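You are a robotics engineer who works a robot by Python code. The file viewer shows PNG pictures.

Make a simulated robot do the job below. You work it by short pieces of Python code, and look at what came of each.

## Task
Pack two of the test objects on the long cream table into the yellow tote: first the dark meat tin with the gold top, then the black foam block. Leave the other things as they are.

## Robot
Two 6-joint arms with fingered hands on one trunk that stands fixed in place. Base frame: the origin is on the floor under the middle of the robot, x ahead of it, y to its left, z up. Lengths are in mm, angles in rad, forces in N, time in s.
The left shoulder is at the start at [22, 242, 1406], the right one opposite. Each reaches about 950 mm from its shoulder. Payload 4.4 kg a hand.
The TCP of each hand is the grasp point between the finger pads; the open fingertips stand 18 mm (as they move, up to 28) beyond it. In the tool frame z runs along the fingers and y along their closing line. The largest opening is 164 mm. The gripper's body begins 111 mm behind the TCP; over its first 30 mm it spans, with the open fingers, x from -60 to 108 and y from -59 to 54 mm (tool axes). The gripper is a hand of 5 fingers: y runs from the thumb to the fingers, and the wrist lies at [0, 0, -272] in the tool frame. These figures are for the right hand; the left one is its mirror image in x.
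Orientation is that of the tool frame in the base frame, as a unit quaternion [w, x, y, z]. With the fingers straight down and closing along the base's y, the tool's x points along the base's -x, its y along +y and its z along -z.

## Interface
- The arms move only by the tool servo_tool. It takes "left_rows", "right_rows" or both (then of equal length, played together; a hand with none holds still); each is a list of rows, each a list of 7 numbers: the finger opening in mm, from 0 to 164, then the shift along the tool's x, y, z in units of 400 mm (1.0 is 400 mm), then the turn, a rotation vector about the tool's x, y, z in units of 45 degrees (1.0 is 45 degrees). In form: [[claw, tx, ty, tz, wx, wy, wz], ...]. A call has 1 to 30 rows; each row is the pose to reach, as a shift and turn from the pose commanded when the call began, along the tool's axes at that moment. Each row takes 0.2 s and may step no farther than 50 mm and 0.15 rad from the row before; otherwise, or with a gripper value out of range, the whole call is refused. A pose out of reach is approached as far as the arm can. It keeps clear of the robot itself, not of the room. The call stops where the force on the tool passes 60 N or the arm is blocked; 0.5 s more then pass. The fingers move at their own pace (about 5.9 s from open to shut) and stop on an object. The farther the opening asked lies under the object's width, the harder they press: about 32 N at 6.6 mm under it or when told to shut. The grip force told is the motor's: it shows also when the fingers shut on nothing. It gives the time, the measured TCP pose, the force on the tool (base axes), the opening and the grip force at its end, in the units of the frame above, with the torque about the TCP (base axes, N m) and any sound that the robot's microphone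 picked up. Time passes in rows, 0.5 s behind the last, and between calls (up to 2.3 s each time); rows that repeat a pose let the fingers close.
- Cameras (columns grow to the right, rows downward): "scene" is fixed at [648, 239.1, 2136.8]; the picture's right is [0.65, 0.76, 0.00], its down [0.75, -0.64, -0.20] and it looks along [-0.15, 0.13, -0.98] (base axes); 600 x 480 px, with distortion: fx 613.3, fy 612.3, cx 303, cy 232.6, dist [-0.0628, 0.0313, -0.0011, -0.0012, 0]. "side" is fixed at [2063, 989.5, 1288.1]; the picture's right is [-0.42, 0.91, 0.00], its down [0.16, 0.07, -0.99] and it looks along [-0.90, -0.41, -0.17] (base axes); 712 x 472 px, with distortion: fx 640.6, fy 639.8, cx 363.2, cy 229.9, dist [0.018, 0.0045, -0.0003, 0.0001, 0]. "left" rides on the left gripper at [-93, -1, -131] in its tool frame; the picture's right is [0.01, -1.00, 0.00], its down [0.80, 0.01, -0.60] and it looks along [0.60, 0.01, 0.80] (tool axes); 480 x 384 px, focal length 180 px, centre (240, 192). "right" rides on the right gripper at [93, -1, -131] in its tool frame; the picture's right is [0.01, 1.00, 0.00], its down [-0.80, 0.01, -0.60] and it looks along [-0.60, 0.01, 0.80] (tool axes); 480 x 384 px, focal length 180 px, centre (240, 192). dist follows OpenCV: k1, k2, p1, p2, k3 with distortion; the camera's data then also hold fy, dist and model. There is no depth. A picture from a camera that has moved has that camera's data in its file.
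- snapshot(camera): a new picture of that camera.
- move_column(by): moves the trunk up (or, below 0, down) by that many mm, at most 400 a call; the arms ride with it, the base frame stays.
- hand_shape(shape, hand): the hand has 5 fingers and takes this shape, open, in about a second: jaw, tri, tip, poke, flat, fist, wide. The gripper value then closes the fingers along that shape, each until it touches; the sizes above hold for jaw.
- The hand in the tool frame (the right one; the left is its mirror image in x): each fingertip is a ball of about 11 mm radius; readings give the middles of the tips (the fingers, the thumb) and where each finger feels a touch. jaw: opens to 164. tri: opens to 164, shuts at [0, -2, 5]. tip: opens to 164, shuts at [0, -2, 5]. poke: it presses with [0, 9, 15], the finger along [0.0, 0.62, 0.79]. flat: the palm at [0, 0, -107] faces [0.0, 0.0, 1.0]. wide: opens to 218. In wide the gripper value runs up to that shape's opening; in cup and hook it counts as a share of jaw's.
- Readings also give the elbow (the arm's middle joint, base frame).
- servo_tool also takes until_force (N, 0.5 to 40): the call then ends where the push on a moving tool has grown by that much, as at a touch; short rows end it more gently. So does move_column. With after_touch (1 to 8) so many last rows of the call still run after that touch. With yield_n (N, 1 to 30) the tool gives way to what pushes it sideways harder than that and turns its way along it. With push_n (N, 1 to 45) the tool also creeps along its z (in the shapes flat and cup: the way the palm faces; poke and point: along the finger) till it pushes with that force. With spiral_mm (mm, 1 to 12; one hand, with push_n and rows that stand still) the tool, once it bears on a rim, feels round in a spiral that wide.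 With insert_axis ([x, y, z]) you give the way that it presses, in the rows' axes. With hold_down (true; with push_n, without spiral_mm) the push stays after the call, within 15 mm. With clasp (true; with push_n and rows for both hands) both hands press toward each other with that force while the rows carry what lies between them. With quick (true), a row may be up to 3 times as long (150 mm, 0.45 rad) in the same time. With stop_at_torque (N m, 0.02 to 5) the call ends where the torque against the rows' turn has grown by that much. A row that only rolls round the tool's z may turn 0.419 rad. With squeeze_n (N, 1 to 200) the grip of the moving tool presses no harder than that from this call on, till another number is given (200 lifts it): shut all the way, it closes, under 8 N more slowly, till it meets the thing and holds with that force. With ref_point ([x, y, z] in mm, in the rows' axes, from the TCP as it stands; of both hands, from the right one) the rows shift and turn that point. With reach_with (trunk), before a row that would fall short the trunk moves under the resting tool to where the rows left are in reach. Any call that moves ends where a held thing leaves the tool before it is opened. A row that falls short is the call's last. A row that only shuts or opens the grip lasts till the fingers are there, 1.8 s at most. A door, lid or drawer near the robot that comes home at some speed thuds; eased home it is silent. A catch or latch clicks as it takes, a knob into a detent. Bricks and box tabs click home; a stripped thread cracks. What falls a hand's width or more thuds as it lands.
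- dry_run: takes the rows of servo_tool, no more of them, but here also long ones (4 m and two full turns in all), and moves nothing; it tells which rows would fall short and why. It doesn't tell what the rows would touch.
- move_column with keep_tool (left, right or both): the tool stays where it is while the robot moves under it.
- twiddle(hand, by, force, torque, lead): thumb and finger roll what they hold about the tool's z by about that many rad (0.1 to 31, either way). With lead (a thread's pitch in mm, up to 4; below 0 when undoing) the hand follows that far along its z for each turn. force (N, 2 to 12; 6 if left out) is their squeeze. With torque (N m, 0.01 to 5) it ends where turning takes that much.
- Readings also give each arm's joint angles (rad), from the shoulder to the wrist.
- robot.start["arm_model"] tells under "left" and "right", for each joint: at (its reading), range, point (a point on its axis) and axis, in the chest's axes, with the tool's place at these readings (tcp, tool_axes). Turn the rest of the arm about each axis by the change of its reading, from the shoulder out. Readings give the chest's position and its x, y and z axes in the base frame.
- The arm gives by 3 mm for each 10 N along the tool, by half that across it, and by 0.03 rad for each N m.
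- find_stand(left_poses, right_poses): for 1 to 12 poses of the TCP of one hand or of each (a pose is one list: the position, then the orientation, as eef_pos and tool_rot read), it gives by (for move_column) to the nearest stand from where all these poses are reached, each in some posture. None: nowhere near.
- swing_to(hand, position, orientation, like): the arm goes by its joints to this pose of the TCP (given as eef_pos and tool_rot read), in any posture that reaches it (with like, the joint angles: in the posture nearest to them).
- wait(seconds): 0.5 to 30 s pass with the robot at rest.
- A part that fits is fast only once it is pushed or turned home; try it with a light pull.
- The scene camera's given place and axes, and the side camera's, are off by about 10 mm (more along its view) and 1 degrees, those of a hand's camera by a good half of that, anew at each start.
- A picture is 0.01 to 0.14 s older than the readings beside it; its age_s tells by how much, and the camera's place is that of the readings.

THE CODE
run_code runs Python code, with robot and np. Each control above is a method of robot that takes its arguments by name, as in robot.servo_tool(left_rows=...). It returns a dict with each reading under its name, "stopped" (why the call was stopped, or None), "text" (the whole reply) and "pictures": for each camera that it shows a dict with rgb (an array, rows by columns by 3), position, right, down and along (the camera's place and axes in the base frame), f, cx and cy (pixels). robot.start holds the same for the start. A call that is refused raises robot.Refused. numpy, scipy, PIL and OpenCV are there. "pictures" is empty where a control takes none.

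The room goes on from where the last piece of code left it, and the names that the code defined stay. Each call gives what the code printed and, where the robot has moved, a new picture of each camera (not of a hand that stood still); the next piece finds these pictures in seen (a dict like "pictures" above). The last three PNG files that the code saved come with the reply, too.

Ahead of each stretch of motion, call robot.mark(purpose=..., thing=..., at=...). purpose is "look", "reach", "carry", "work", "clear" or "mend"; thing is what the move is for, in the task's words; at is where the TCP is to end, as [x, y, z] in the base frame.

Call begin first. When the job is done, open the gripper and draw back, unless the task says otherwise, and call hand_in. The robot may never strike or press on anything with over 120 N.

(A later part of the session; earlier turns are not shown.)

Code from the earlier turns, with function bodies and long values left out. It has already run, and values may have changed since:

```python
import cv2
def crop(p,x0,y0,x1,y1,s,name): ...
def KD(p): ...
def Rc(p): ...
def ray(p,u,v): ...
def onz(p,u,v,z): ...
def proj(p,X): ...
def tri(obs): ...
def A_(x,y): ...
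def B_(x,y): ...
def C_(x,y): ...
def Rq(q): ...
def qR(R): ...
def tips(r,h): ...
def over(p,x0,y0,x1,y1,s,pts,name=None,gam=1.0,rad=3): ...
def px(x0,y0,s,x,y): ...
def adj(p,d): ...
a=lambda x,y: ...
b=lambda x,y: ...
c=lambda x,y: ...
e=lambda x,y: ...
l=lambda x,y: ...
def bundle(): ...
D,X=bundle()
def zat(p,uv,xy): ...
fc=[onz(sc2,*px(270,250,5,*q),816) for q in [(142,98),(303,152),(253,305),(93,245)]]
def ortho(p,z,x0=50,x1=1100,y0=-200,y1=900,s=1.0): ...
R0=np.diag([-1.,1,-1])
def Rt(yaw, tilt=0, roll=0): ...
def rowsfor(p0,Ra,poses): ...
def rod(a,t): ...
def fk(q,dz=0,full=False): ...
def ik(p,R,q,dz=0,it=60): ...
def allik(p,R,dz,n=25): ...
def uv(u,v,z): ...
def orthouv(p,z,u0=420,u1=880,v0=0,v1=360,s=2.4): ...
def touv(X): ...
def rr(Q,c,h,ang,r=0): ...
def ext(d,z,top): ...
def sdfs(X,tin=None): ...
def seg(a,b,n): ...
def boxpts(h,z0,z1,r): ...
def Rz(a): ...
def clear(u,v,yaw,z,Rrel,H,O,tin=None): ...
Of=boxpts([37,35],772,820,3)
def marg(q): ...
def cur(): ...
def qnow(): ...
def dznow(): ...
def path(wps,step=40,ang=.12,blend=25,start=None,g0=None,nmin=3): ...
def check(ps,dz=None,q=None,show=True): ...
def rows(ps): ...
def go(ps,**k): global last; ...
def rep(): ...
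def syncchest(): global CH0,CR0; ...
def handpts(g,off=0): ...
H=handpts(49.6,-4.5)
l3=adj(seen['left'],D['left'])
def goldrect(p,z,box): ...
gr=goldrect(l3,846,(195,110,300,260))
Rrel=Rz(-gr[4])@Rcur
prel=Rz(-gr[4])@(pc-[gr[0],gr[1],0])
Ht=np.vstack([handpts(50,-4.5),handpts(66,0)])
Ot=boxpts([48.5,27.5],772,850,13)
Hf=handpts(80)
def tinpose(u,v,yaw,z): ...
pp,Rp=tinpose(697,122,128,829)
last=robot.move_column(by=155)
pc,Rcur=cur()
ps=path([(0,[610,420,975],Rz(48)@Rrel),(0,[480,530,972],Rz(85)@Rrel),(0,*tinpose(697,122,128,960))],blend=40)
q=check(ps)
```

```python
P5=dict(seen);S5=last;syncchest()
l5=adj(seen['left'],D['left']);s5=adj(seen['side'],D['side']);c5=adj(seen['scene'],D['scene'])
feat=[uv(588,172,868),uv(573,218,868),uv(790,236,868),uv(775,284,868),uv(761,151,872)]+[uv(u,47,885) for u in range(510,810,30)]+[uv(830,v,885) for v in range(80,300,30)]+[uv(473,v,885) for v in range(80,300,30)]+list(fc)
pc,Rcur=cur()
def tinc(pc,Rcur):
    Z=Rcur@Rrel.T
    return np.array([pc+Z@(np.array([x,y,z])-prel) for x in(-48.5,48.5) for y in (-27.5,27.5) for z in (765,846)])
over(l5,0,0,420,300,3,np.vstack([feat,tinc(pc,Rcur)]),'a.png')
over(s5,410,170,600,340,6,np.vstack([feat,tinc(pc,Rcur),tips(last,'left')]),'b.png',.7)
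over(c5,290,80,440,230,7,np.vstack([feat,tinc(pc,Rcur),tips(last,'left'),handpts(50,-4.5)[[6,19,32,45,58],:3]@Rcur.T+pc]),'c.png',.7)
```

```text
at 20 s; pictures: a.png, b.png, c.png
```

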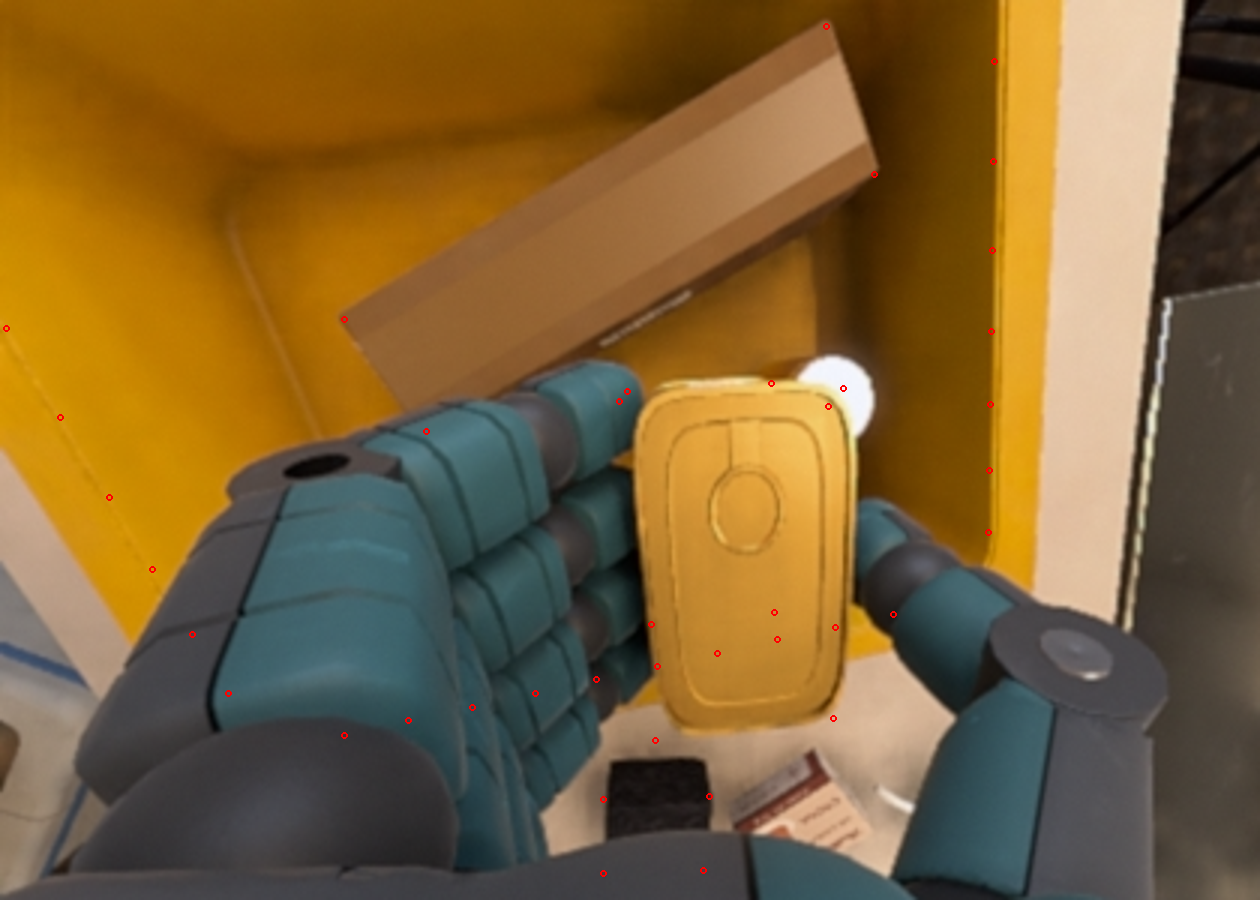

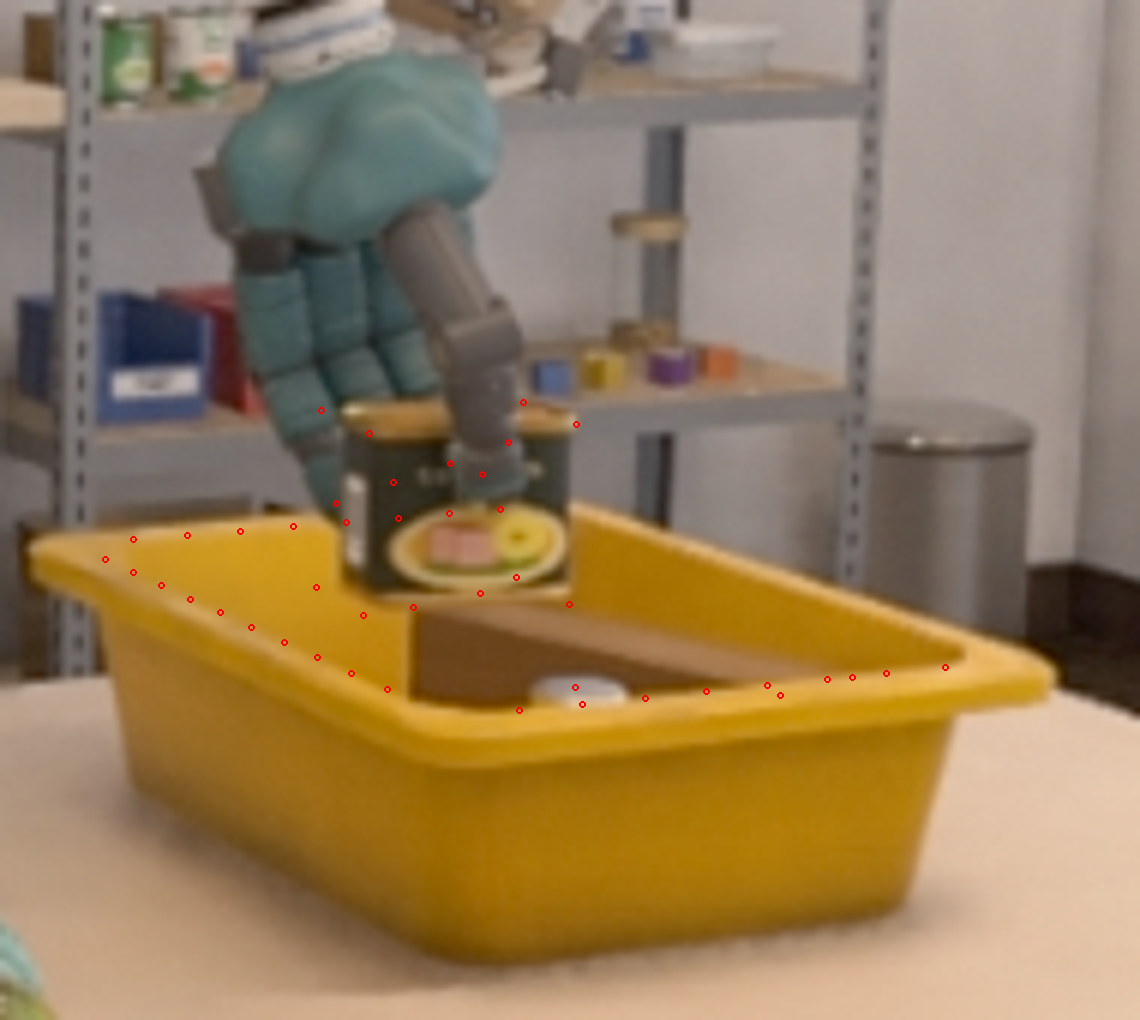

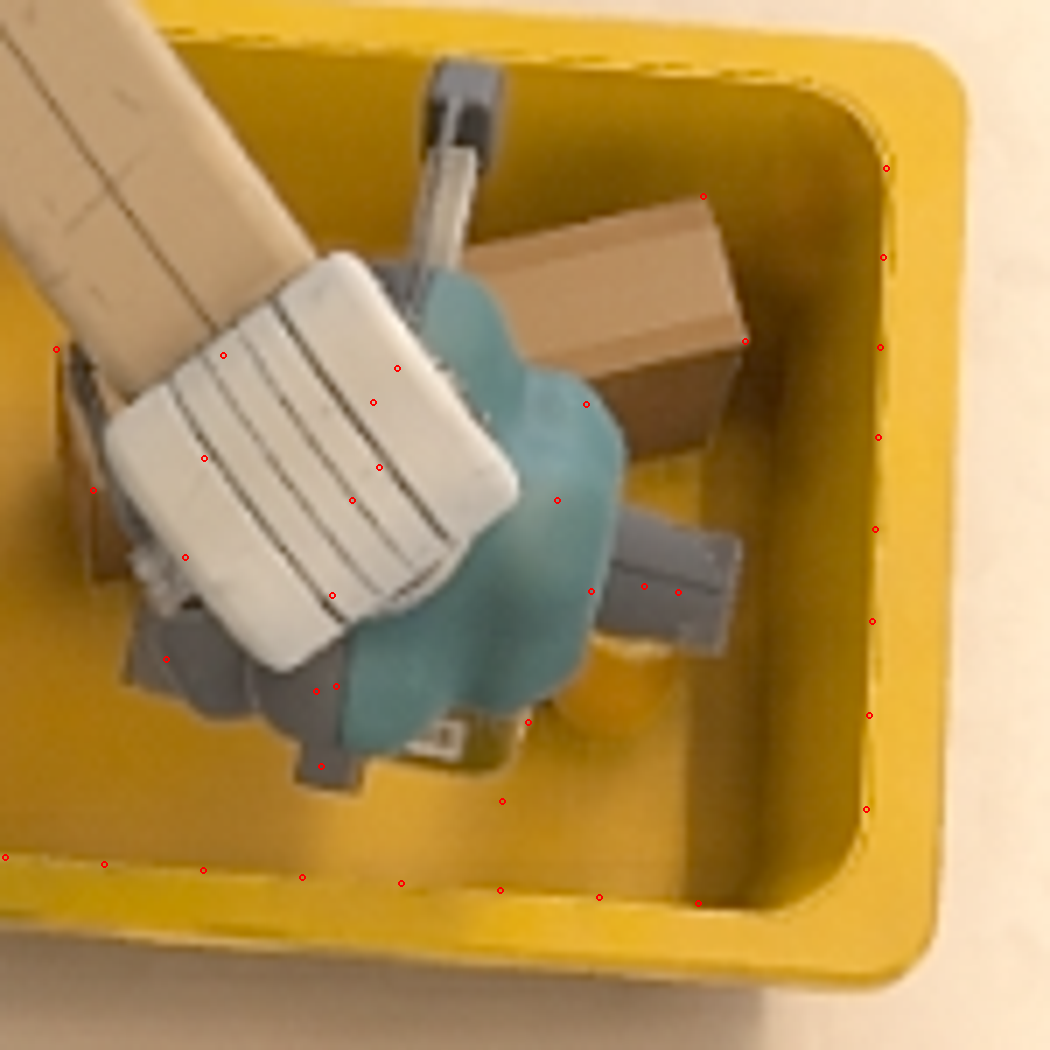

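```python
print(touv(onz(l5,*px(0,0,3,835,398),872)),clear(693,120,128,830,Rrel,Ht,Ot))
go(path([(0,*tinpose(693,120,128,878))],step=22))
if last['stopped'] is None and abs(last['left_wrist_force'][2]+3.6)<2:
    go(path([(0,*tinpose(693,120,128,816))],step=5),until_force=3)
```

```text
[[764.297 153.95  872.   ]] {'wall': 6.0, 'box': 6.8, 'pill': 12.8}
time: 21.7
left_eef_pos: [401.1, 571.4, 877.4]
left_tool_rot: [-0.125, 0.885, -0.439, -0.095]
left_wrist_force: [0.1, 0.7, -4.6]
left_wrist_torque: [0.03, 0.03, 0.02]
left_finger_gap: 50.1
left_gripper_force: 32.2
left_shape: jaw
left_fingertips: [[-42.9, 30.0, 5.9], [-14.1, 30.8, 6.5], [14.2, 29.6, 6.6], [42.7, 30.8, 6.8], [0.0, -43.2, 2.8]]
left_touch: [[-40.1, 20.1, 7.4], [-14.0, 22.1, 7.1], [14.4, 20.6, 7.1], [42.3, 20.9, 8.3], [-0.3, -34.3, 1.2]]
left_joint angles: [0.101, 0.789, 0.0, 1.634, -2.658, 1.777, 0.672]
left_elbow: [84.4, 491.8, 1117.8]
right_eef_pos: [384.7, -613.1, 1055.4]
right_wrist_force: [-0.1, 0.2, 0.2]
left joints allow a turn about the tool's z of: [3.665, -2.269]
trunk travel left (down, up): [-613.0, 129.0]
chest position: [6.3, -0.7, 1360.5]
chest axes: [[1.0, 0.0, -0.0081], [0.0, 1.0, 0.0001], [0.0081, -0.0001, 1.0]]
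time: 25.0
left_eef_pos: [402.3, 575.5, 828.3]
left_tool_rot: [-0.125, 0.885, -0.439, -0.095]
left_wrist_force: [0.6, 0.1, -3.5]
left_wrist_torque: [0.0, 0.03, 0.01]
left_finger_gap: 50.2
left_gripper_force: 32.0
left_shape: jaw
left_fingertips: [[-42.9, 30.0, 5.9], [-14.6, 29.8, 6.1], [14.2, 29.6, 6.6], [42.7, 30.8, 6.8], [-0.4, -44.6, 2.7]]
left_touch: [[-40.1, 20.4, 6.9], [-13.7, 22.0, 7.0], [13.8, 21.7, 7.1], [41.5, 20.9, 8.0], [0.0, -33.3, 1.5]]
left_joint angles: [0.099, 0.709, 0.0, 1.517, -2.745, 1.67, 0.621]
left_elbow: [84.6, 470.7, 1099.0]
right_eef_pos: [384.7, -613.3, 1055.4]
right_wrist_force: [-0.5, -0.9, -0.5]
left joints allow a turn about the tool's z of: [3.491, -2.269]
trunk travel left (down, up): [-613.0, 129.0]
chest position: [6.4, -0.7, 1360.5]
chest axes: [[1.0, 0.0, -0.0082], [0.0, 1.0, 0.0001], [0.0082, -0.0001, 1.0]]
stopped in row 14 (left hand): the force on the tool changed by as much as was asked; the commanded pose now lies on the row's line, as far along as the tool got
at 25 s; pictures: scene, left, side
```

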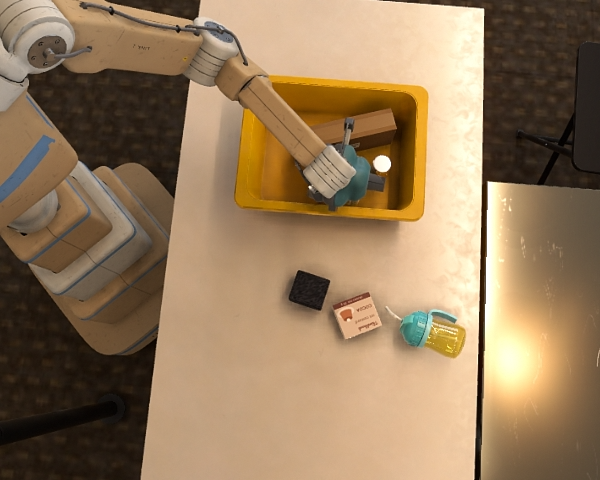

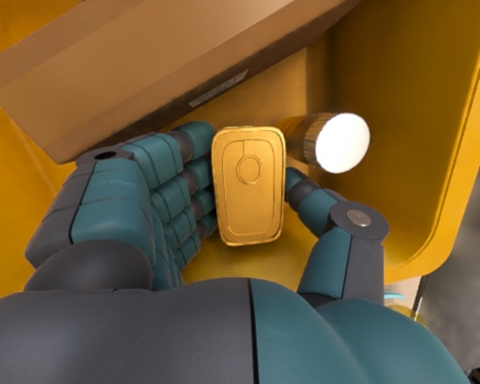

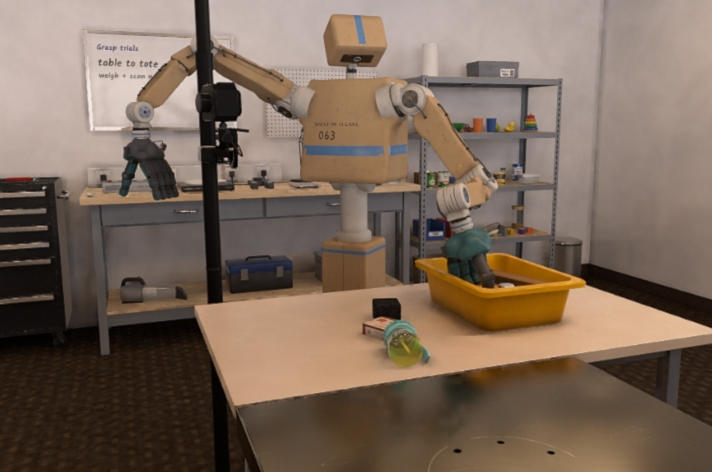

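```python
P6=dict(seen);S6=last;syncchest()
pc,Rcur=cur();print(touv(pc))
up=pc+uv(2,0,0);up[2]=945
ps=path([(72,up,Rcur),(95,[475,450,950],Rt(72,8,-6)),(115,[532,350,905],Rt(29.3,2,0)),(115,[532,350,865],Rt(29.3))],blend=14,step=36,ang=.125)
q=check(ps)
for g,p,R in ps:
    H=handpts(g);print({k:round(float((d-H[:,3]).min())) for k,d in sdfs(H[:,:3]@R.T+p,[695,122,128]).items()})
print(robot.dry_run(left_rows=rows(ps+[(100,[532,350,805],Rt(29.3))]))['text'],len(ps))
```

```text
[[691.409 122.471 828.3  ]]
72 [402. 576. 836.] [ 0.12  0.71  1.51 -2.75  1.69  0.62] 0.1 [  91.  471. 1099.]
72 [403. 576. 856.] [ 0.12  0.74  1.55 -2.71  1.73  0.63] 0.0 [  91.  479. 1106.]
72 [403. 576. 886.] [ 0.13  0.8   1.61 -2.65  1.79  0.66] 0.0 [  92.  493. 1120.]
72 [403. 577. 920.] [ 0.14  0.86  1.67 -2.58  1.84  0.69] 0.0 [  94.  508. 1137.]
73 [407. 572. 943.] [ 0.15  0.9   1.71 -2.53  1.88  0.68] 0.0 [  97.  516. 1148.]
76 [415. 557. 946.] [ 0.15  0.88  1.74 -2.53  1.88  0.6 ] 0.0 [  99.  513. 1144.]
78 [423. 542. 946.] [ 0.16  0.86  1.76 -2.53  1.87  0.5 ] 0.0 [ 101.  508. 1140.]
81 [432. 527. 947.] [ 0.17  0.84  1.78 -2.52  1.86  0.4 ] 0.0 [ 104.  503. 1135.]
84 [441. 511. 948.] [ 0.17  0.82  1.8  -2.52  1.86  0.3 ] 0.0 [ 107.  498. 1131.]
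87 [449. 496. 948.] [ 0.19  0.8   1.81 -2.51  1.85  0.2 ] 0.0 [ 112.  493. 1126.]
89 [458. 481. 949.] [ 0.2   0.78  1.81 -2.5   1.84  0.09] 0.0 [ 117.  487. 1122.]
92 [466. 466. 949.] [ 0.22  0.76  1.81 -2.49  1.84 -0.02] 0.0 [ 122.  481. 1118.]
95 [475. 450. 949.] [ 0.24  0.73  1.8  -2.49  1.84 -0.13] 0.0 [ 130.  473. 1114.]
98 [484. 434. 943.] [ 0.27  0.68  1.77 -2.52  1.86 -0.26] 0.0 [ 142.  458. 1106.]
101 [493. 419. 936.] [ 0.3   0.62  1.73 -2.56  1.88 -0.39] 0.0 [ 155.  442. 1098.]
104 [502. 403. 929.] [ 0.33  0.57  1.69 -2.6   1.89 -0.52] 0.0 [ 168.  424. 1092.]
108 [511. 387. 922.] [ 0.37  0.52  1.64 -2.64  1.9  -0.65] 0.0 [ 180.  407. 1088.]
111 [520. 371. 914.] [ 0.4   0.47  1.59 -2.68  1.91 -0.78] 0.0 [ 193.  391. 1086.]
114 [529. 356. 906.] [ 0.44  0.43  1.53 -2.72  1.91 -0.91] 0.0 [ 205.  374. 1084.]
115 [532. 350. 887.] [ 0.45  0.4   1.46 -2.74  1.88 -0.97] 0.0 [ 209.  365. 1083.]
115 [532. 350. 871.] [ 0.45  0.39  1.41 -2.75  1.84 -0.99] 0.0 [ 209.  361. 1081.]
115 [532. 350. 865.] [ 0.45  0.38  1.39 -2.75  1.83 -0.99] 0.1 [ 209.  360. 1081.]
{'wall': 9, 'box': 6, 'pill': 9, 'tin': 8}
{'wall': 17, 'box': 6, 'pill': 9, 'tin': 9}
{'wall': 25, 'box': 12, 'pill': 15, 'tin': 11}
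{'wall': 33, 'box': 41, 'pill': 44, 'tin': 35}
{'wall': 40, 'box': 64, 'pill': 68, 'tin': 58}
{'wall': 35, 'box': 70, 'pill': 79, 'tin': 65}
{'wall': 31, 'box': 76, 'pill': 94, 'tin': 72}
{'wall': 29, 'box': 83, 'pill': 101, 'tin': 74}
{'wall': 29, 'box': 92, 'pill': 103, 'tin': 77}
{'wall': 30, 'box': 103, 'pill': 105, 'tin': 77}
{'wall': 31, 'box': 114, 'pill': 110, 'tin': 79}
{'wall': 33, 'box': 128, 'pill': 115, 'tin': 79}
{'wall': 33, 'box': 142, 'pill': 123, 'tin': 81}
{'wall': 28, 'box': 155, 'pill': 130, 'tin': 81}
{'wall': 23, 'box': 166, 'pill': 140, 'tin': 85}
{'wall': 17, 'box': 176, 'pill': 152, 'tin': 93}
{'wall': 12, 'box': 186, 'pill': 167, 'tin': 105}
{'wall': 6, 'box': 196, 'pill': 183, 'tin': 120}
{'wall': -1, 'box': 207, 'pill': 201, 'tin': 133}
{'wall': -18, 'box': 209, 'pill': 205, 'tin': 133}
{'wall': -34, 'box': 207, 'pill': 204, 'tin': 131}
{'wall': -40, 'box': 207, 'pill': 203, 'tin': 130}
every row is in reach
left fingertips at the last pose, as now bent (base frame): [[554.0, 396.0, 798.0], [528.0, 382.0, 798.0], [504.0, 369.0, 798.0], [479.0, 355.0, 798.0], [552.0, 310.0, 801.0]] 22
at 25 s; pictures: scene, side
```

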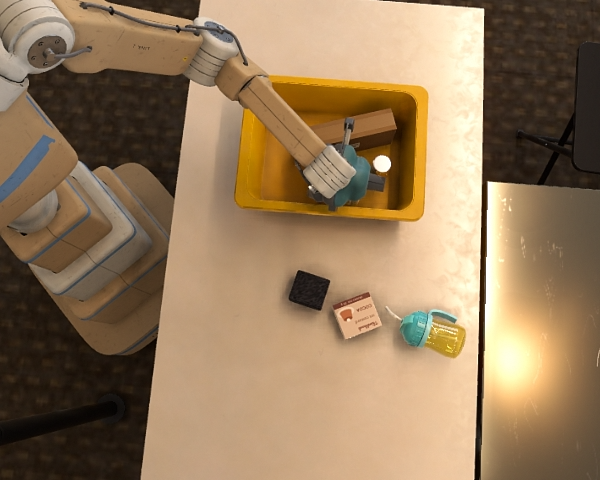

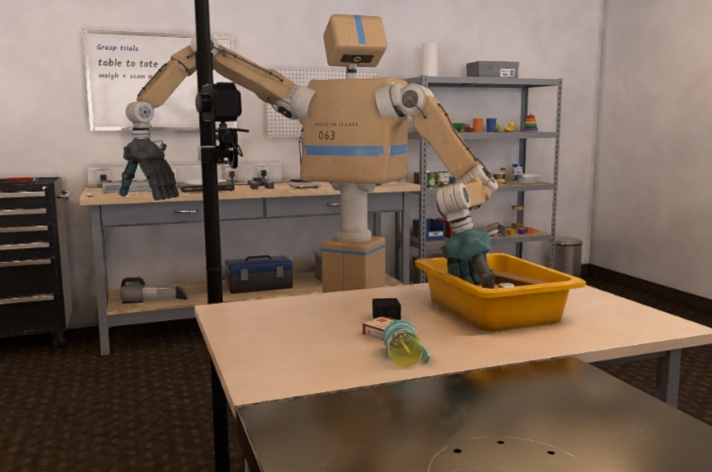

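```python
_s=sdfs
def sdfs(X,tin=None):
    o=_s(X,tin);Q=touv(X);o['wall']=np.maximum(o['wall'],ext(rr(Q,[652.5,181],[203,157],0,20),Q[:,2],886));return o
robot.mark(purpose='clear',thing='dark meat tin with the gold top',at=up.round().tolist())
go([(72,pc,Rcur)]+path([(72,up,Rcur)],step=30))
if last['stopped'] is None and last['left_finger_gap']>68 and abs(last['left_wrist_force'][2])<2:
    ps=path([(95,[475,450,948],Rt(72,8,-6)),(112,[532,350,880],Rt(29.3,1,0)),(112,[532,350,858],Rt(29.3))],blend=20,step=38,ang=.13,g0=72)
    cl=[]
    for g,p,R in ps:
        H=handpts(g);cl.append(min(round(float((d-H[:,3]).min())) for k,d in sdfs(H[:,:3]@R.T+p,[695,122,128]).items()))
    print(cl)
    if min(cl)>15:
        robot.mark(purpose='reach',thing='black foam block',at=[532,350,805]);go(ps)
```

```text
time: 27.9
left_eef_pos: [403.2, 574.5, 946.7]
left_tool_rot: [-0.127, 0.883, -0.443, -0.094]
left_wrist_force: [0.0, -0.6, 1.5]
left_wrist_torque: [0.0, 0.05, 0.01]
left_finger_gap: 72.5
left_gripper_force: 0.1
left_shape: jaw
left_fingertips: [[-42.1, 47.4, 6.6], [-14.6, 47.3, 6.0], [14.1, 47.2, 5.8], [43.3, 47.2, 5.4], [0.0, -50.5, 3.2]]
left_joint angles: [0.133, 0.923, 0.0, 1.73, -2.506, 1.88, 0.73]
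left_elbow: [88.9, 523.7, 1155.7]
right_eef_pos: [384.5, -613.4, 1055.3]
right_wrist_force: [0.9, 0.4, -0.2]
left joints allow a turn about the tool's z of: [3.665, -2.269]
trunk travel left (down, up): [-613.0, 129.0]
chest position: [7.0, -0.8, 1359.2]
chest axes: [[1.0, 0.0, -0.0079], [0.0, 1.0, 0.0003], [0.0079, -0.0003, 1.0]]
[42, 38, 33, 29, 28, 29, 30, 31, 30, 26, 23, 27, 40, 51, 58, 59, 59]
time: 32.2
left_eef_pos: [532.3, 353.9, 856.3]
left_tool_rot: [0.0, -0.257, 0.966, 0.001]
left_wrist_force: [0.4, 0.0, -0.1]
left_wrist_torque: [0.0, 0.03, -0.03]
left_finger_gap: 110.6
left_gripper_force: 0.1
left_shape: jaw
left_fingertips: [[-42.1, 65.3, 6.5], [-14.7, 66.6, 6.6], [14.0, 66.6, 7.0], [42.9, 65.5, 6.6], [0.4, -69.5, 3.6]]
left_joint angles: [0.428, 0.391, 0.0, 1.403, -2.749, 1.817, -0.988]
left_elbow: [203.2, 365.4, 1075.5]
right_eef_pos: [385.2, -613.9, 1053.8]
right_wrist_force: [-0.5, 0.2, 0.1]
left joints allow a turn about the tool's z of: [1.92, -4.014]
trunk travel left (down, up): [-613.0, 129.0]
chest position: [8.3, -2.7, 1361.4]
chest axes: [[1.0, 0.0, -0.0089], [0.0, 1.0, 0.0016], [0.0089, -0.0016, 1.0]]
at 32 s; pictures: scene, left, side
```

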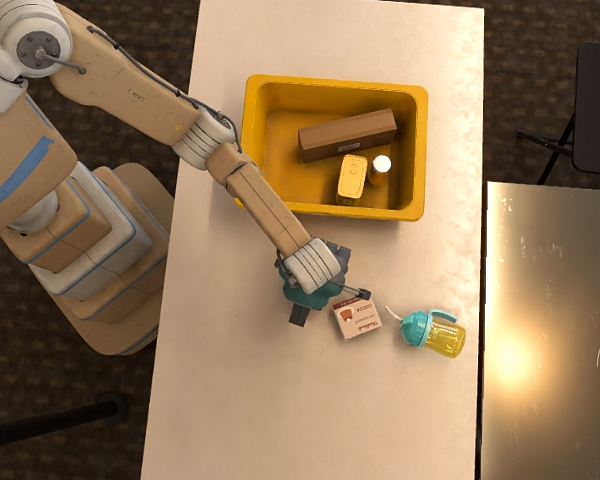

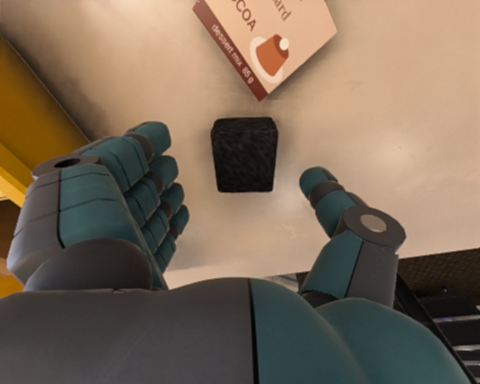

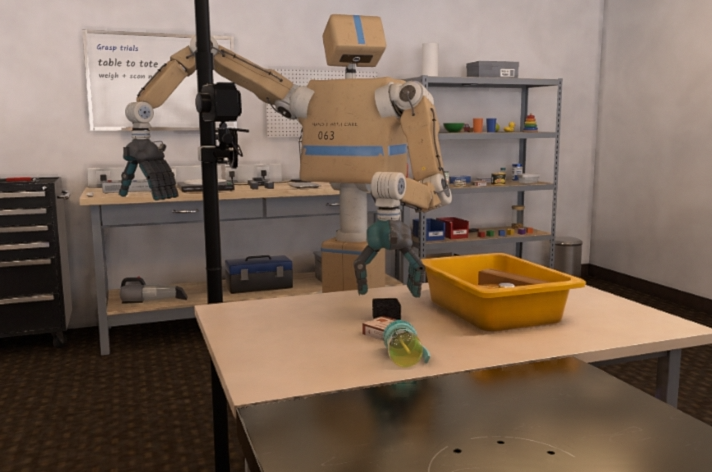

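```python
P7=dict(seen);S7=last;syncchest()
l7=adj(seen['left'],D['left']);c7=adj(seen['scene'],D['scene'])
fb=np.array(fc);fb[:,2]=765
over(l7,185,85,305,210,8,np.vstack([fc,fb]),'a.png',.5)
orthouv(c7,850).save('b.png')
over(adj(seen['side'],D['side']),345,240,435,335,9,np.vstack([fc,tips(last,'left')]),'c.png',.7)
```

```text
at 32 s; pictures: a.png, b.png, c.png
```

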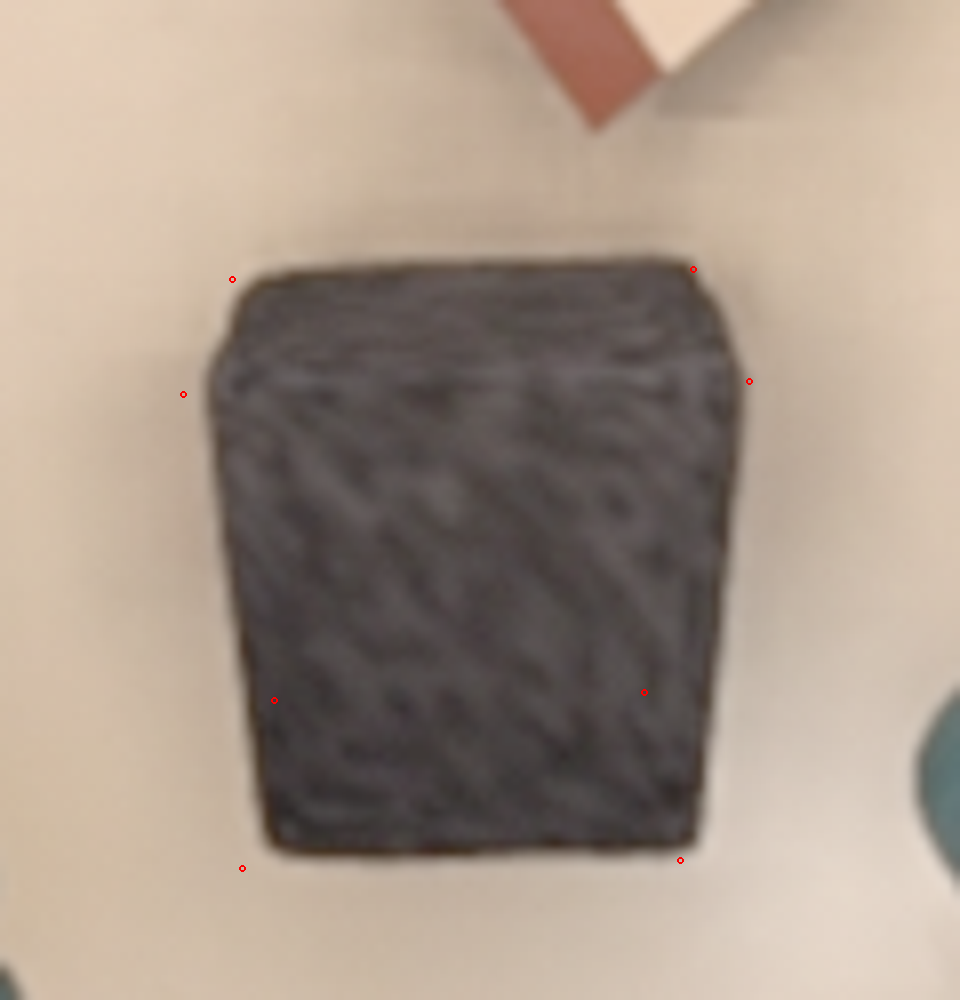

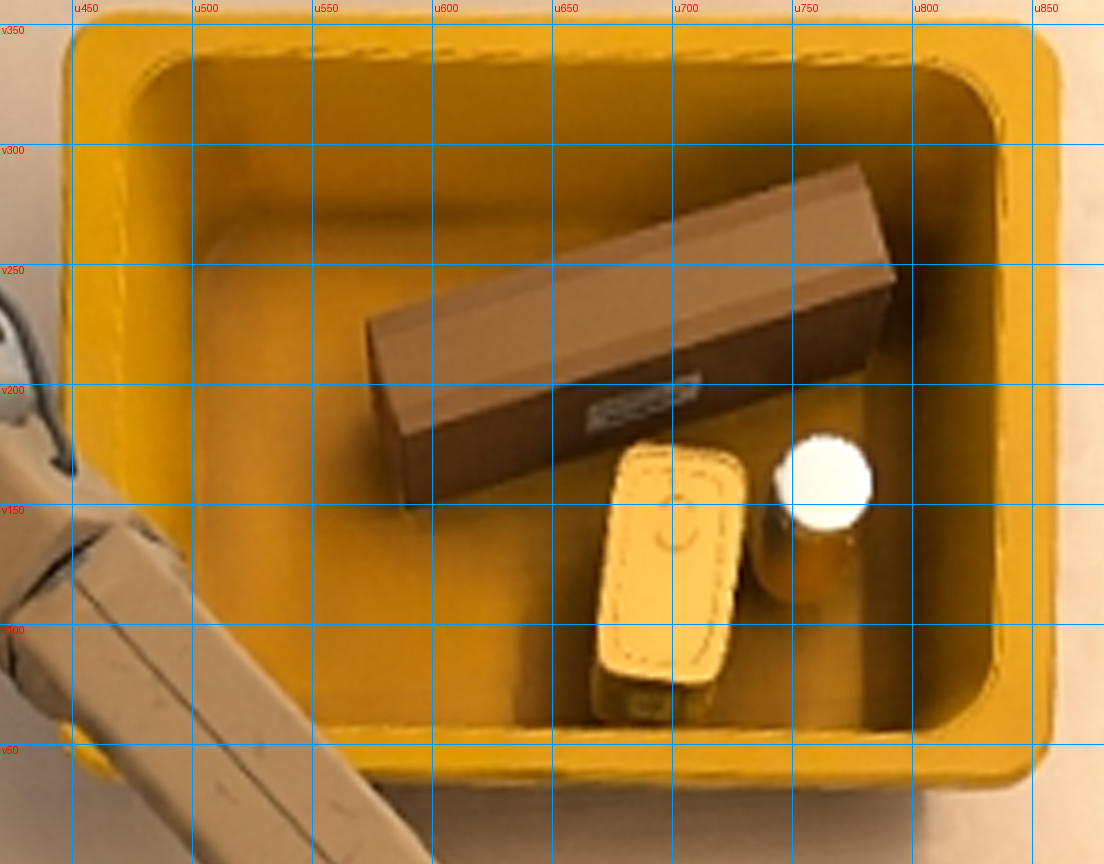

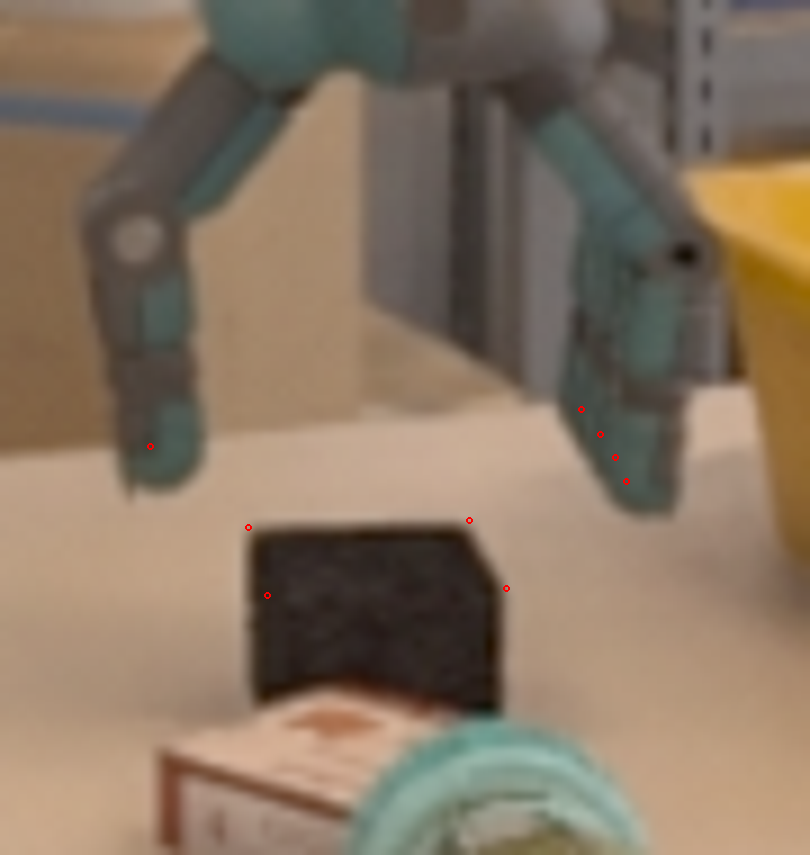

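```python
f2=np.array([onz(l7,*px(185,85,8,*q),815) for q in [(207,378),(745,364),(699,852),(264,859)]]);print(f2.mean(0),[np.linalg.norm(f2[i]-f2[i-1]) for i in range(4)])
Rf=Rt(29.3);pf=f2.mean(0)+Rf@[0,2.5,0];pf[2]=803
robot.mark(purpose='reach',thing='black foam block',at=pf.round().tolist())
go(path([(88,pf,Rf)],step=16)+[(0,pf,Rf)]*2,squeeze_n=12)
```

```text
[532.417 348.342 815.   ] [np.float64(74.56826111924644), np.float64(66.48394771466876), np.float64(74.86371929159654), np.float64(67.24861724587382)]
time: 38.5
left_eef_pos: [532.4, 348.5, 802.7]
left_tool_rot: [-0.001, -0.254, 0.967, 0.001]
left_wrist_force: [0.3, -0.6, 0.1]
left_mean force: [0.36, -0.71, 0.28]
left_wrist_torque: [0.01, -0.05, -0.02]
left_finger_gap: 43.8
left_gripper_force: 12.2
left_shape: jaw
left_fingertips: [[-43.1, 7.2, 5.7], [-14.3, 6.9, 5.6], [14.5, 7.4, 6.7], [43.0, 7.0, 6.0], [-0.1, -62.0, 3.5]]
left_joint angles: [0.415, 0.34, 0.0, 1.274, -2.805, 1.681, -1.037]
left_elbow: [201.4, 346.9, 1072.1]
right_eef_pos: [385.1, -614.0, 1053.7]
right_wrist_force: [0.1, 1.4, 0.1]
left joints allow a turn about the tool's z of: [1.92, -4.014]
trunk travel left (down, up): [-613.0, 129.0]
chest position: [8.2, -2.9, 1361.4]
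chest axes: [[1.0, 0.0, -0.0088], [0.0, 1.0, 0.0018], [0.0088, -0.0018, 1.0]]
at 38 s; pictures: scene, left, side
```

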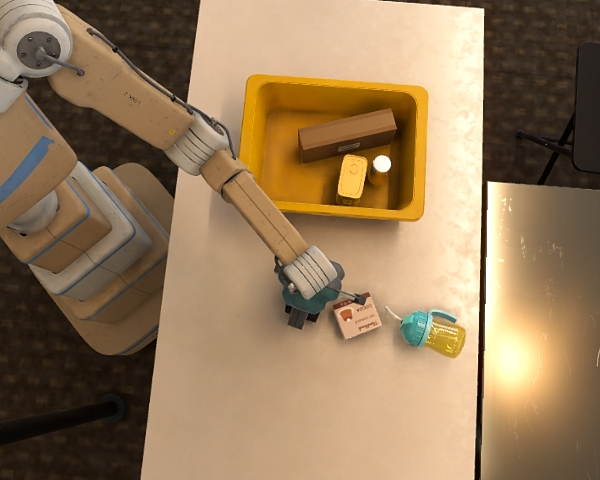

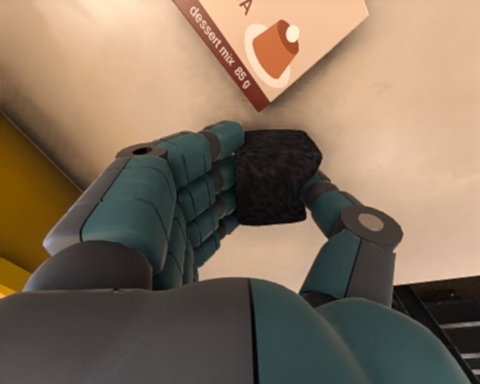

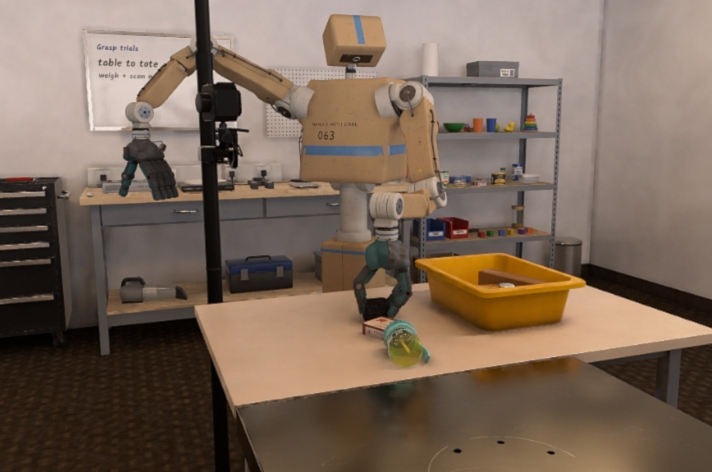

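```python
P8=dict(seen);S8=last;syncchest()
l8=adj(seen['left'],D['left'])
over(l8,170,100,370,250,6,tips(last,'left'),'a.png',.5)
over(adj(seen['side'],D['side']),340,240,430,335,10,np.vstack([tips(last,'left')]),'b.png',.55)
over(adj(seen['scene'],D['scene']),260,240,390,350,8,np.vstack([tips(last,'left')]),'c.png',.55)
```

```text
at 38 s; pictures: a.png, b.png, c.png
```

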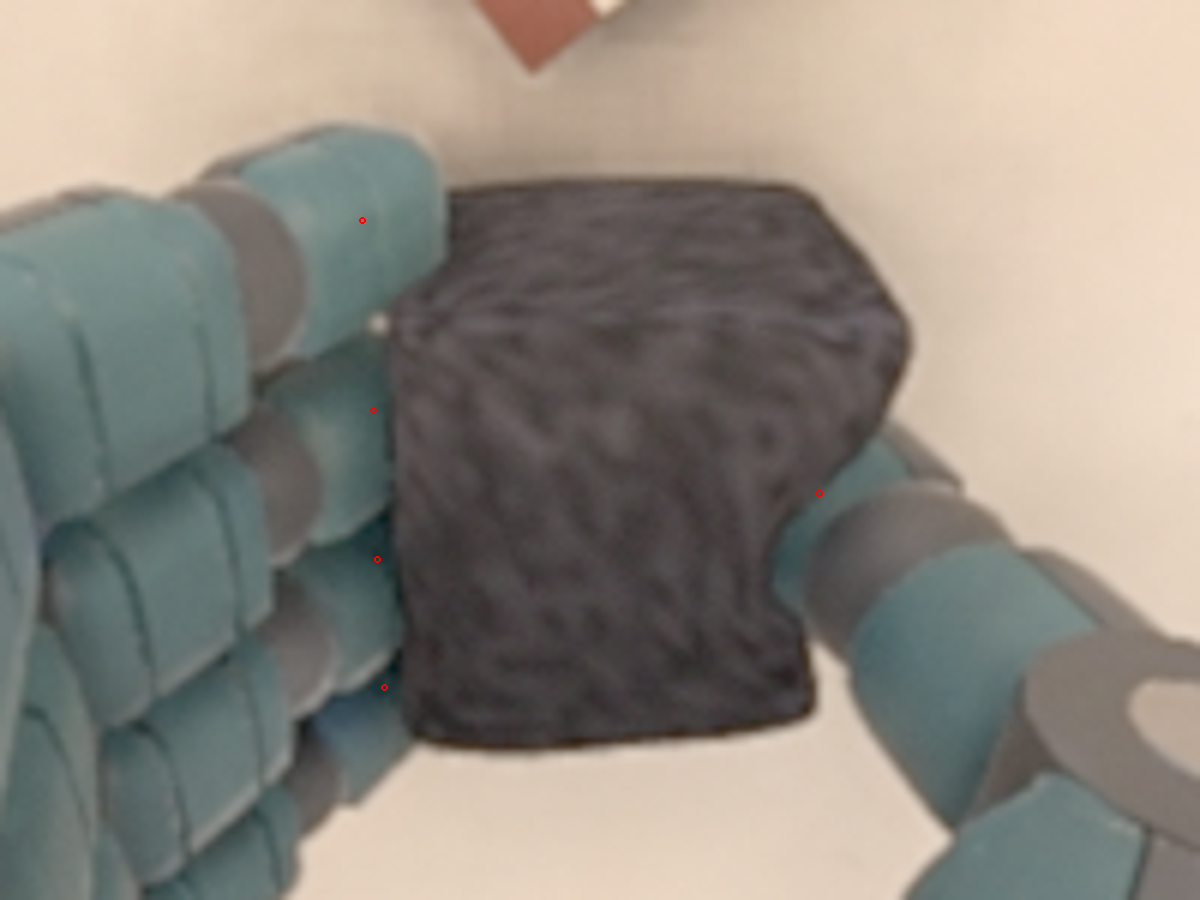

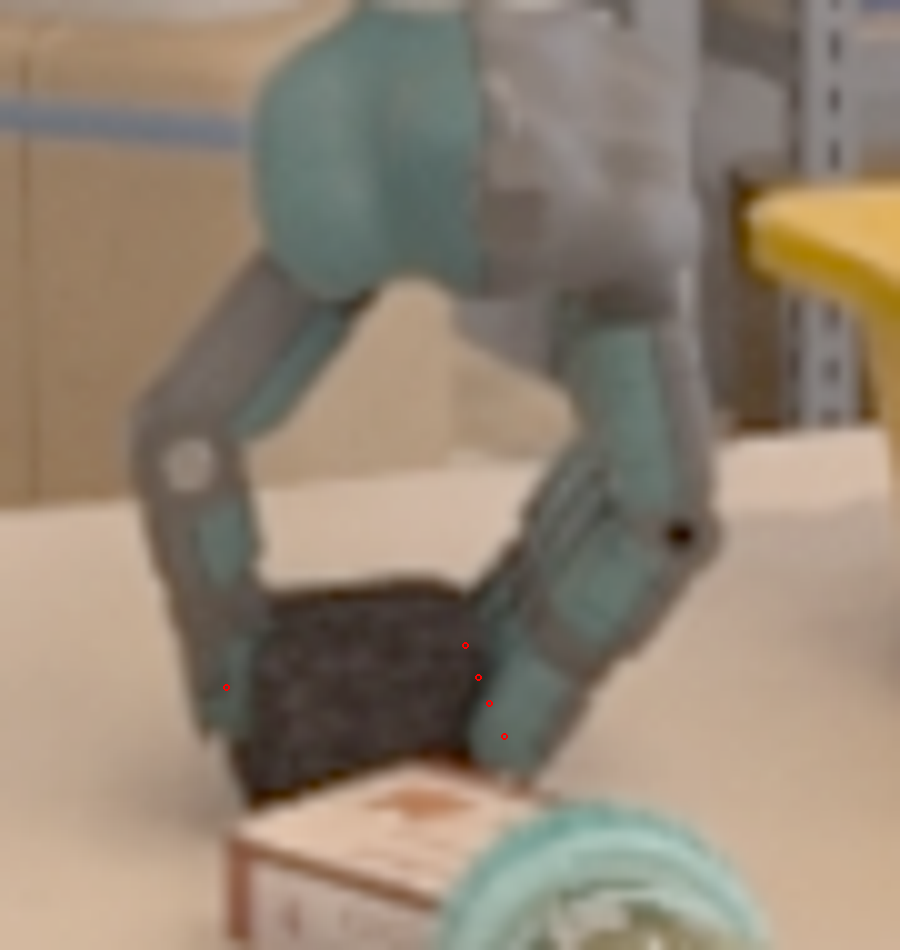

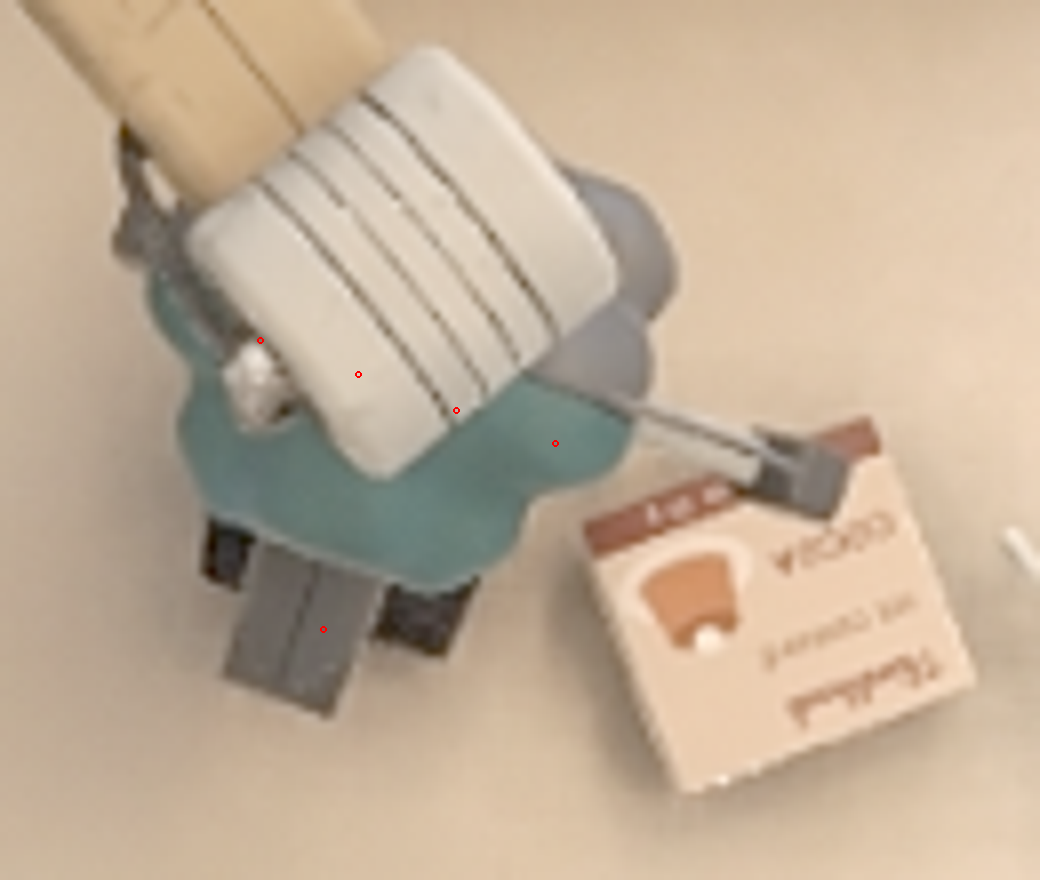

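```python
pc,Rcur=cur()
f3=np.array([onz(l8,*px(170,100,6,*q),815) for q in [(390,322),(912,322),(815,712),(410,745)]]);print((f3-pc)@Rcur)
Hf=np.vstack([handpts(82),handpts(95)[52:65],handpts(-8)[:52]])
O1=boxpts([37.5,33.5],772,820,3);O2=O1.copy();O2[:,1]-=32;O2[:,0]+=1;Of=np.vstack([O1,O2])
TIN=[699,126,128]
for yaw in range(105,146,5):
    best=max(((min(clear(u,v,yaw,806,R0,Hf,Of,TIN).values()),u,v) for u in range(555,595,2) for v in range(108,140,2)))
    print(yaw,best,clear(best[1],best[2],yaw,806,R0,Hf,Of,TIN))
```

```text
[[-36.785   3.239 -12.345]
 [-36.204 -61.262 -12.501]
 [ 31.425 -63.201 -12.41 ]
 [ 38.701   2.151 -12.24 ]]
105 (-5.0, 573, 122) {'wall': -5.0, 'box': -5.0, 'pill': 96.8, 'tin': 17.6}
110 (-3.5, 575, 120) {'wall': -3.5, 'box': -3.3, 'pill': 94.1, 'tin': 12.3}
115 (-1.5, 573, 120) {'wall': 0.4, 'box': -1.5, 'pill': 95.1, 'tin': 11.7}
120 (2.2, 573, 118) {'wall': 2.2, 'box': 2.3, 'pill': 91.3, 'tin': 10.3}
125 (4.5, 573, 118) {'wall': 4.5, 'box': 5.3, 'pill': 87.3, 'tin': 9.7}
130 (7.3, 573, 122) {'wall': 7.4, 'box': 7.3, 'pill': 82.7, 'tin': 10.1}
135 (8.5, 571, 124) {'wall': 8.8, 'box': 8.5, 'pill': 82.0, 'tin': 12.7}
140 (5.4, 579, 124) {'wall': 5.4, 'box': 6.6, 'pill': 73.0, 'tin': 6.2}
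145 (3.4, 583, 126) {'wall': 3.4, 'box': 4.0, 'pill': 68.6, 'tin': 4.3}
at 38 s; pictures: none, as the robot has not moved
```

```python
pfp=uv(569,122,806);Rfp=Rt(133)
ps=path([(0,pc+[0,0,45],Rcur),(0,[485,390,952],Rt(55,6,-5)),(0,[355,470,952],Rt(118,1,-1)),(0,uv(569,122,932),Rfp)],blend=22,step=36,ang=.125)
check(ps)
Hc=np.vstack([handpts(95)[52:],handpts(-8)[:52]]);Oc=O2.copy();Oc[:,2]=806-Oc[:,2];Hc=np.vstack([Hc,Oc])
cl=[min(round(float((d-Hc[:,3]).min())) for k,d in sdfs(Hc[:,:3]@R.T+p,TIN).items()) for g,p,R in ps];print(cl)
t=robot.dry_run(left_rows=rows(ps+[(0,pfp,Rfp)]))['text'];print(t)
if 'would fall short' not in t and min(cl)>15:
    robot.mark(purpose='carry',thing='black foam block',at=pfp.round().tolist());go(ps)
```

```text
0 [532. 349. 811.] [ 0.43  0.34  1.27 -2.8   1.69 -1.03] 0.0 [ 205.  346. 1074.]
0 [531. 349. 830.] [ 0.43  0.36  1.32 -2.78  1.74 -1.01] 0.0 [ 204.  351. 1075.]
0 [526. 354. 859.] [ 0.41  0.39  1.43 -2.74  1.81 -0.93] 0.0 [ 198.  363. 1077.]
0 [514. 364. 887.] [ 0.37  0.45  1.56 -2.69  1.86 -0.79] 0.0 [ 184.  383. 1078.]
0 [502. 375. 915.] [ 0.33  0.51  1.68 -2.62  1.89 -0.62] 0.0 [ 169.  404. 1082.]
0 [489. 386. 939.] [ 0.3   0.58  1.78 -2.56  1.91 -0.46] 0.0 [ 156.  427. 1090.]
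0 [475. 396. 951.] [ 0.27  0.63  1.84 -2.51  1.92 -0.3 ] 0.0 [ 145.  444. 1097.]
0 [461. 405. 952.] [ 0.23  0.67  1.87 -2.47  1.92 -0.16] 0.0 [ 133.  456. 1102.]
0 [447. 414. 952.] [ 0.2   0.71  1.89 -2.43  1.92 -0.03] 0.0 [ 121.  468. 1108.]
0 [432. 422. 952.] [ 0.17  0.76  1.91 -2.38  1.91  0.11] 0.0 [ 109.  481. 1116.]
0 [418. 431. 952.] [ 0.13  0.81  1.93 -2.33  1.89  0.25] 0.0 [  96.  494. 1125.]
0 [403. 440. 952.] [ 0.1   0.86  1.95 -2.28  1.86  0.39] 0.0 [  83.  507. 1136.]
0 [389. 449. 952.] [ 0.06  0.92  1.96 -2.22  1.83  0.53] 0.0 [  70.  520. 1149.]
0 [375. 458. 952.] [ 0.01  0.98  1.98 -2.16  1.79  0.66] 0.0 [  57.  533. 1165.]
0 [360. 467. 951.] [-0.04  1.04  1.99 -2.11  1.74  0.79] 0.0 [  42.  545. 1183.]
0 [343. 476. 946.] [-0.1   1.1   1.99 -2.06  1.66  0.91] 0.0 [  26.  556. 1202.]
0 [328. 483. 938.] [-0.17  1.15  2.   -2.02  1.59  1.01] 0.0 [  11.  564. 1218.]
0 [319. 487. 934.] [-0.21  1.18  2.   -2.    1.54  1.07] 0.0 [   2.  567. 1228.]
0 [316. 489. 932.] [-0.22  1.19  2.   -2.    1.53  1.08] 0.0 [  -1.  569. 1231.]
[81, 80, 77, 76, 81, 85, 76, 62, 45, 34, 30, 29, 28, 28, 27, 23, 24, 32, 29]
every row is in reach
left fingertips at the last pose, as now bent (base frame): [[282.0, 518.0, 799.0], [302.0, 496.0, 799.0], [321.0, 476.0, 799.0], [341.0, 454.0, 799.0], [362.0, 533.0, 802.0]]
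time: 43.3
left_eef_pos: [317.1, 491.4, 930.3]
left_tool_rot: [0.0, 0.915, -0.402, 0.0]
left_wrist_force: [0.3, -0.3, 0.2]
left_wrist_torque: [0.02, 0.02, -0.01]
left_finger_gap: 38.6
left_gripper_force: 11.9
left_shape: jaw
left_fingertips: [[-42.8, 4.8, 6.9], [-13.8, 3.9, 6.8], [14.2, 3.8, 7.0], [43.9, 4.2, 7.4], [-0.3, -59.6, 4.5]]
left_joint angles: [-0.232, 1.211, 0.0, 2.011, -1.981, 1.508, 1.084]
left_elbow: [-3.8, 571.8, 1237.5]
right_eef_pos: [384.7, -611.2, 1055.4]
right_wrist_force: [0.0, 0.3, -0.3]
left joints allow a turn about the tool's z of: [4.014, -1.92]
trunk travel left (down, up): [-613.0, 129.0]
chest position: [5.5, 0.6, 1360.6]
chest axes: [[1.0, 0.0, -0.0071], [0.0, 1.0, 0.0001], [0.0071, -0.0001, 1.0]]
at 43 s; pictures: scene, left, side
```

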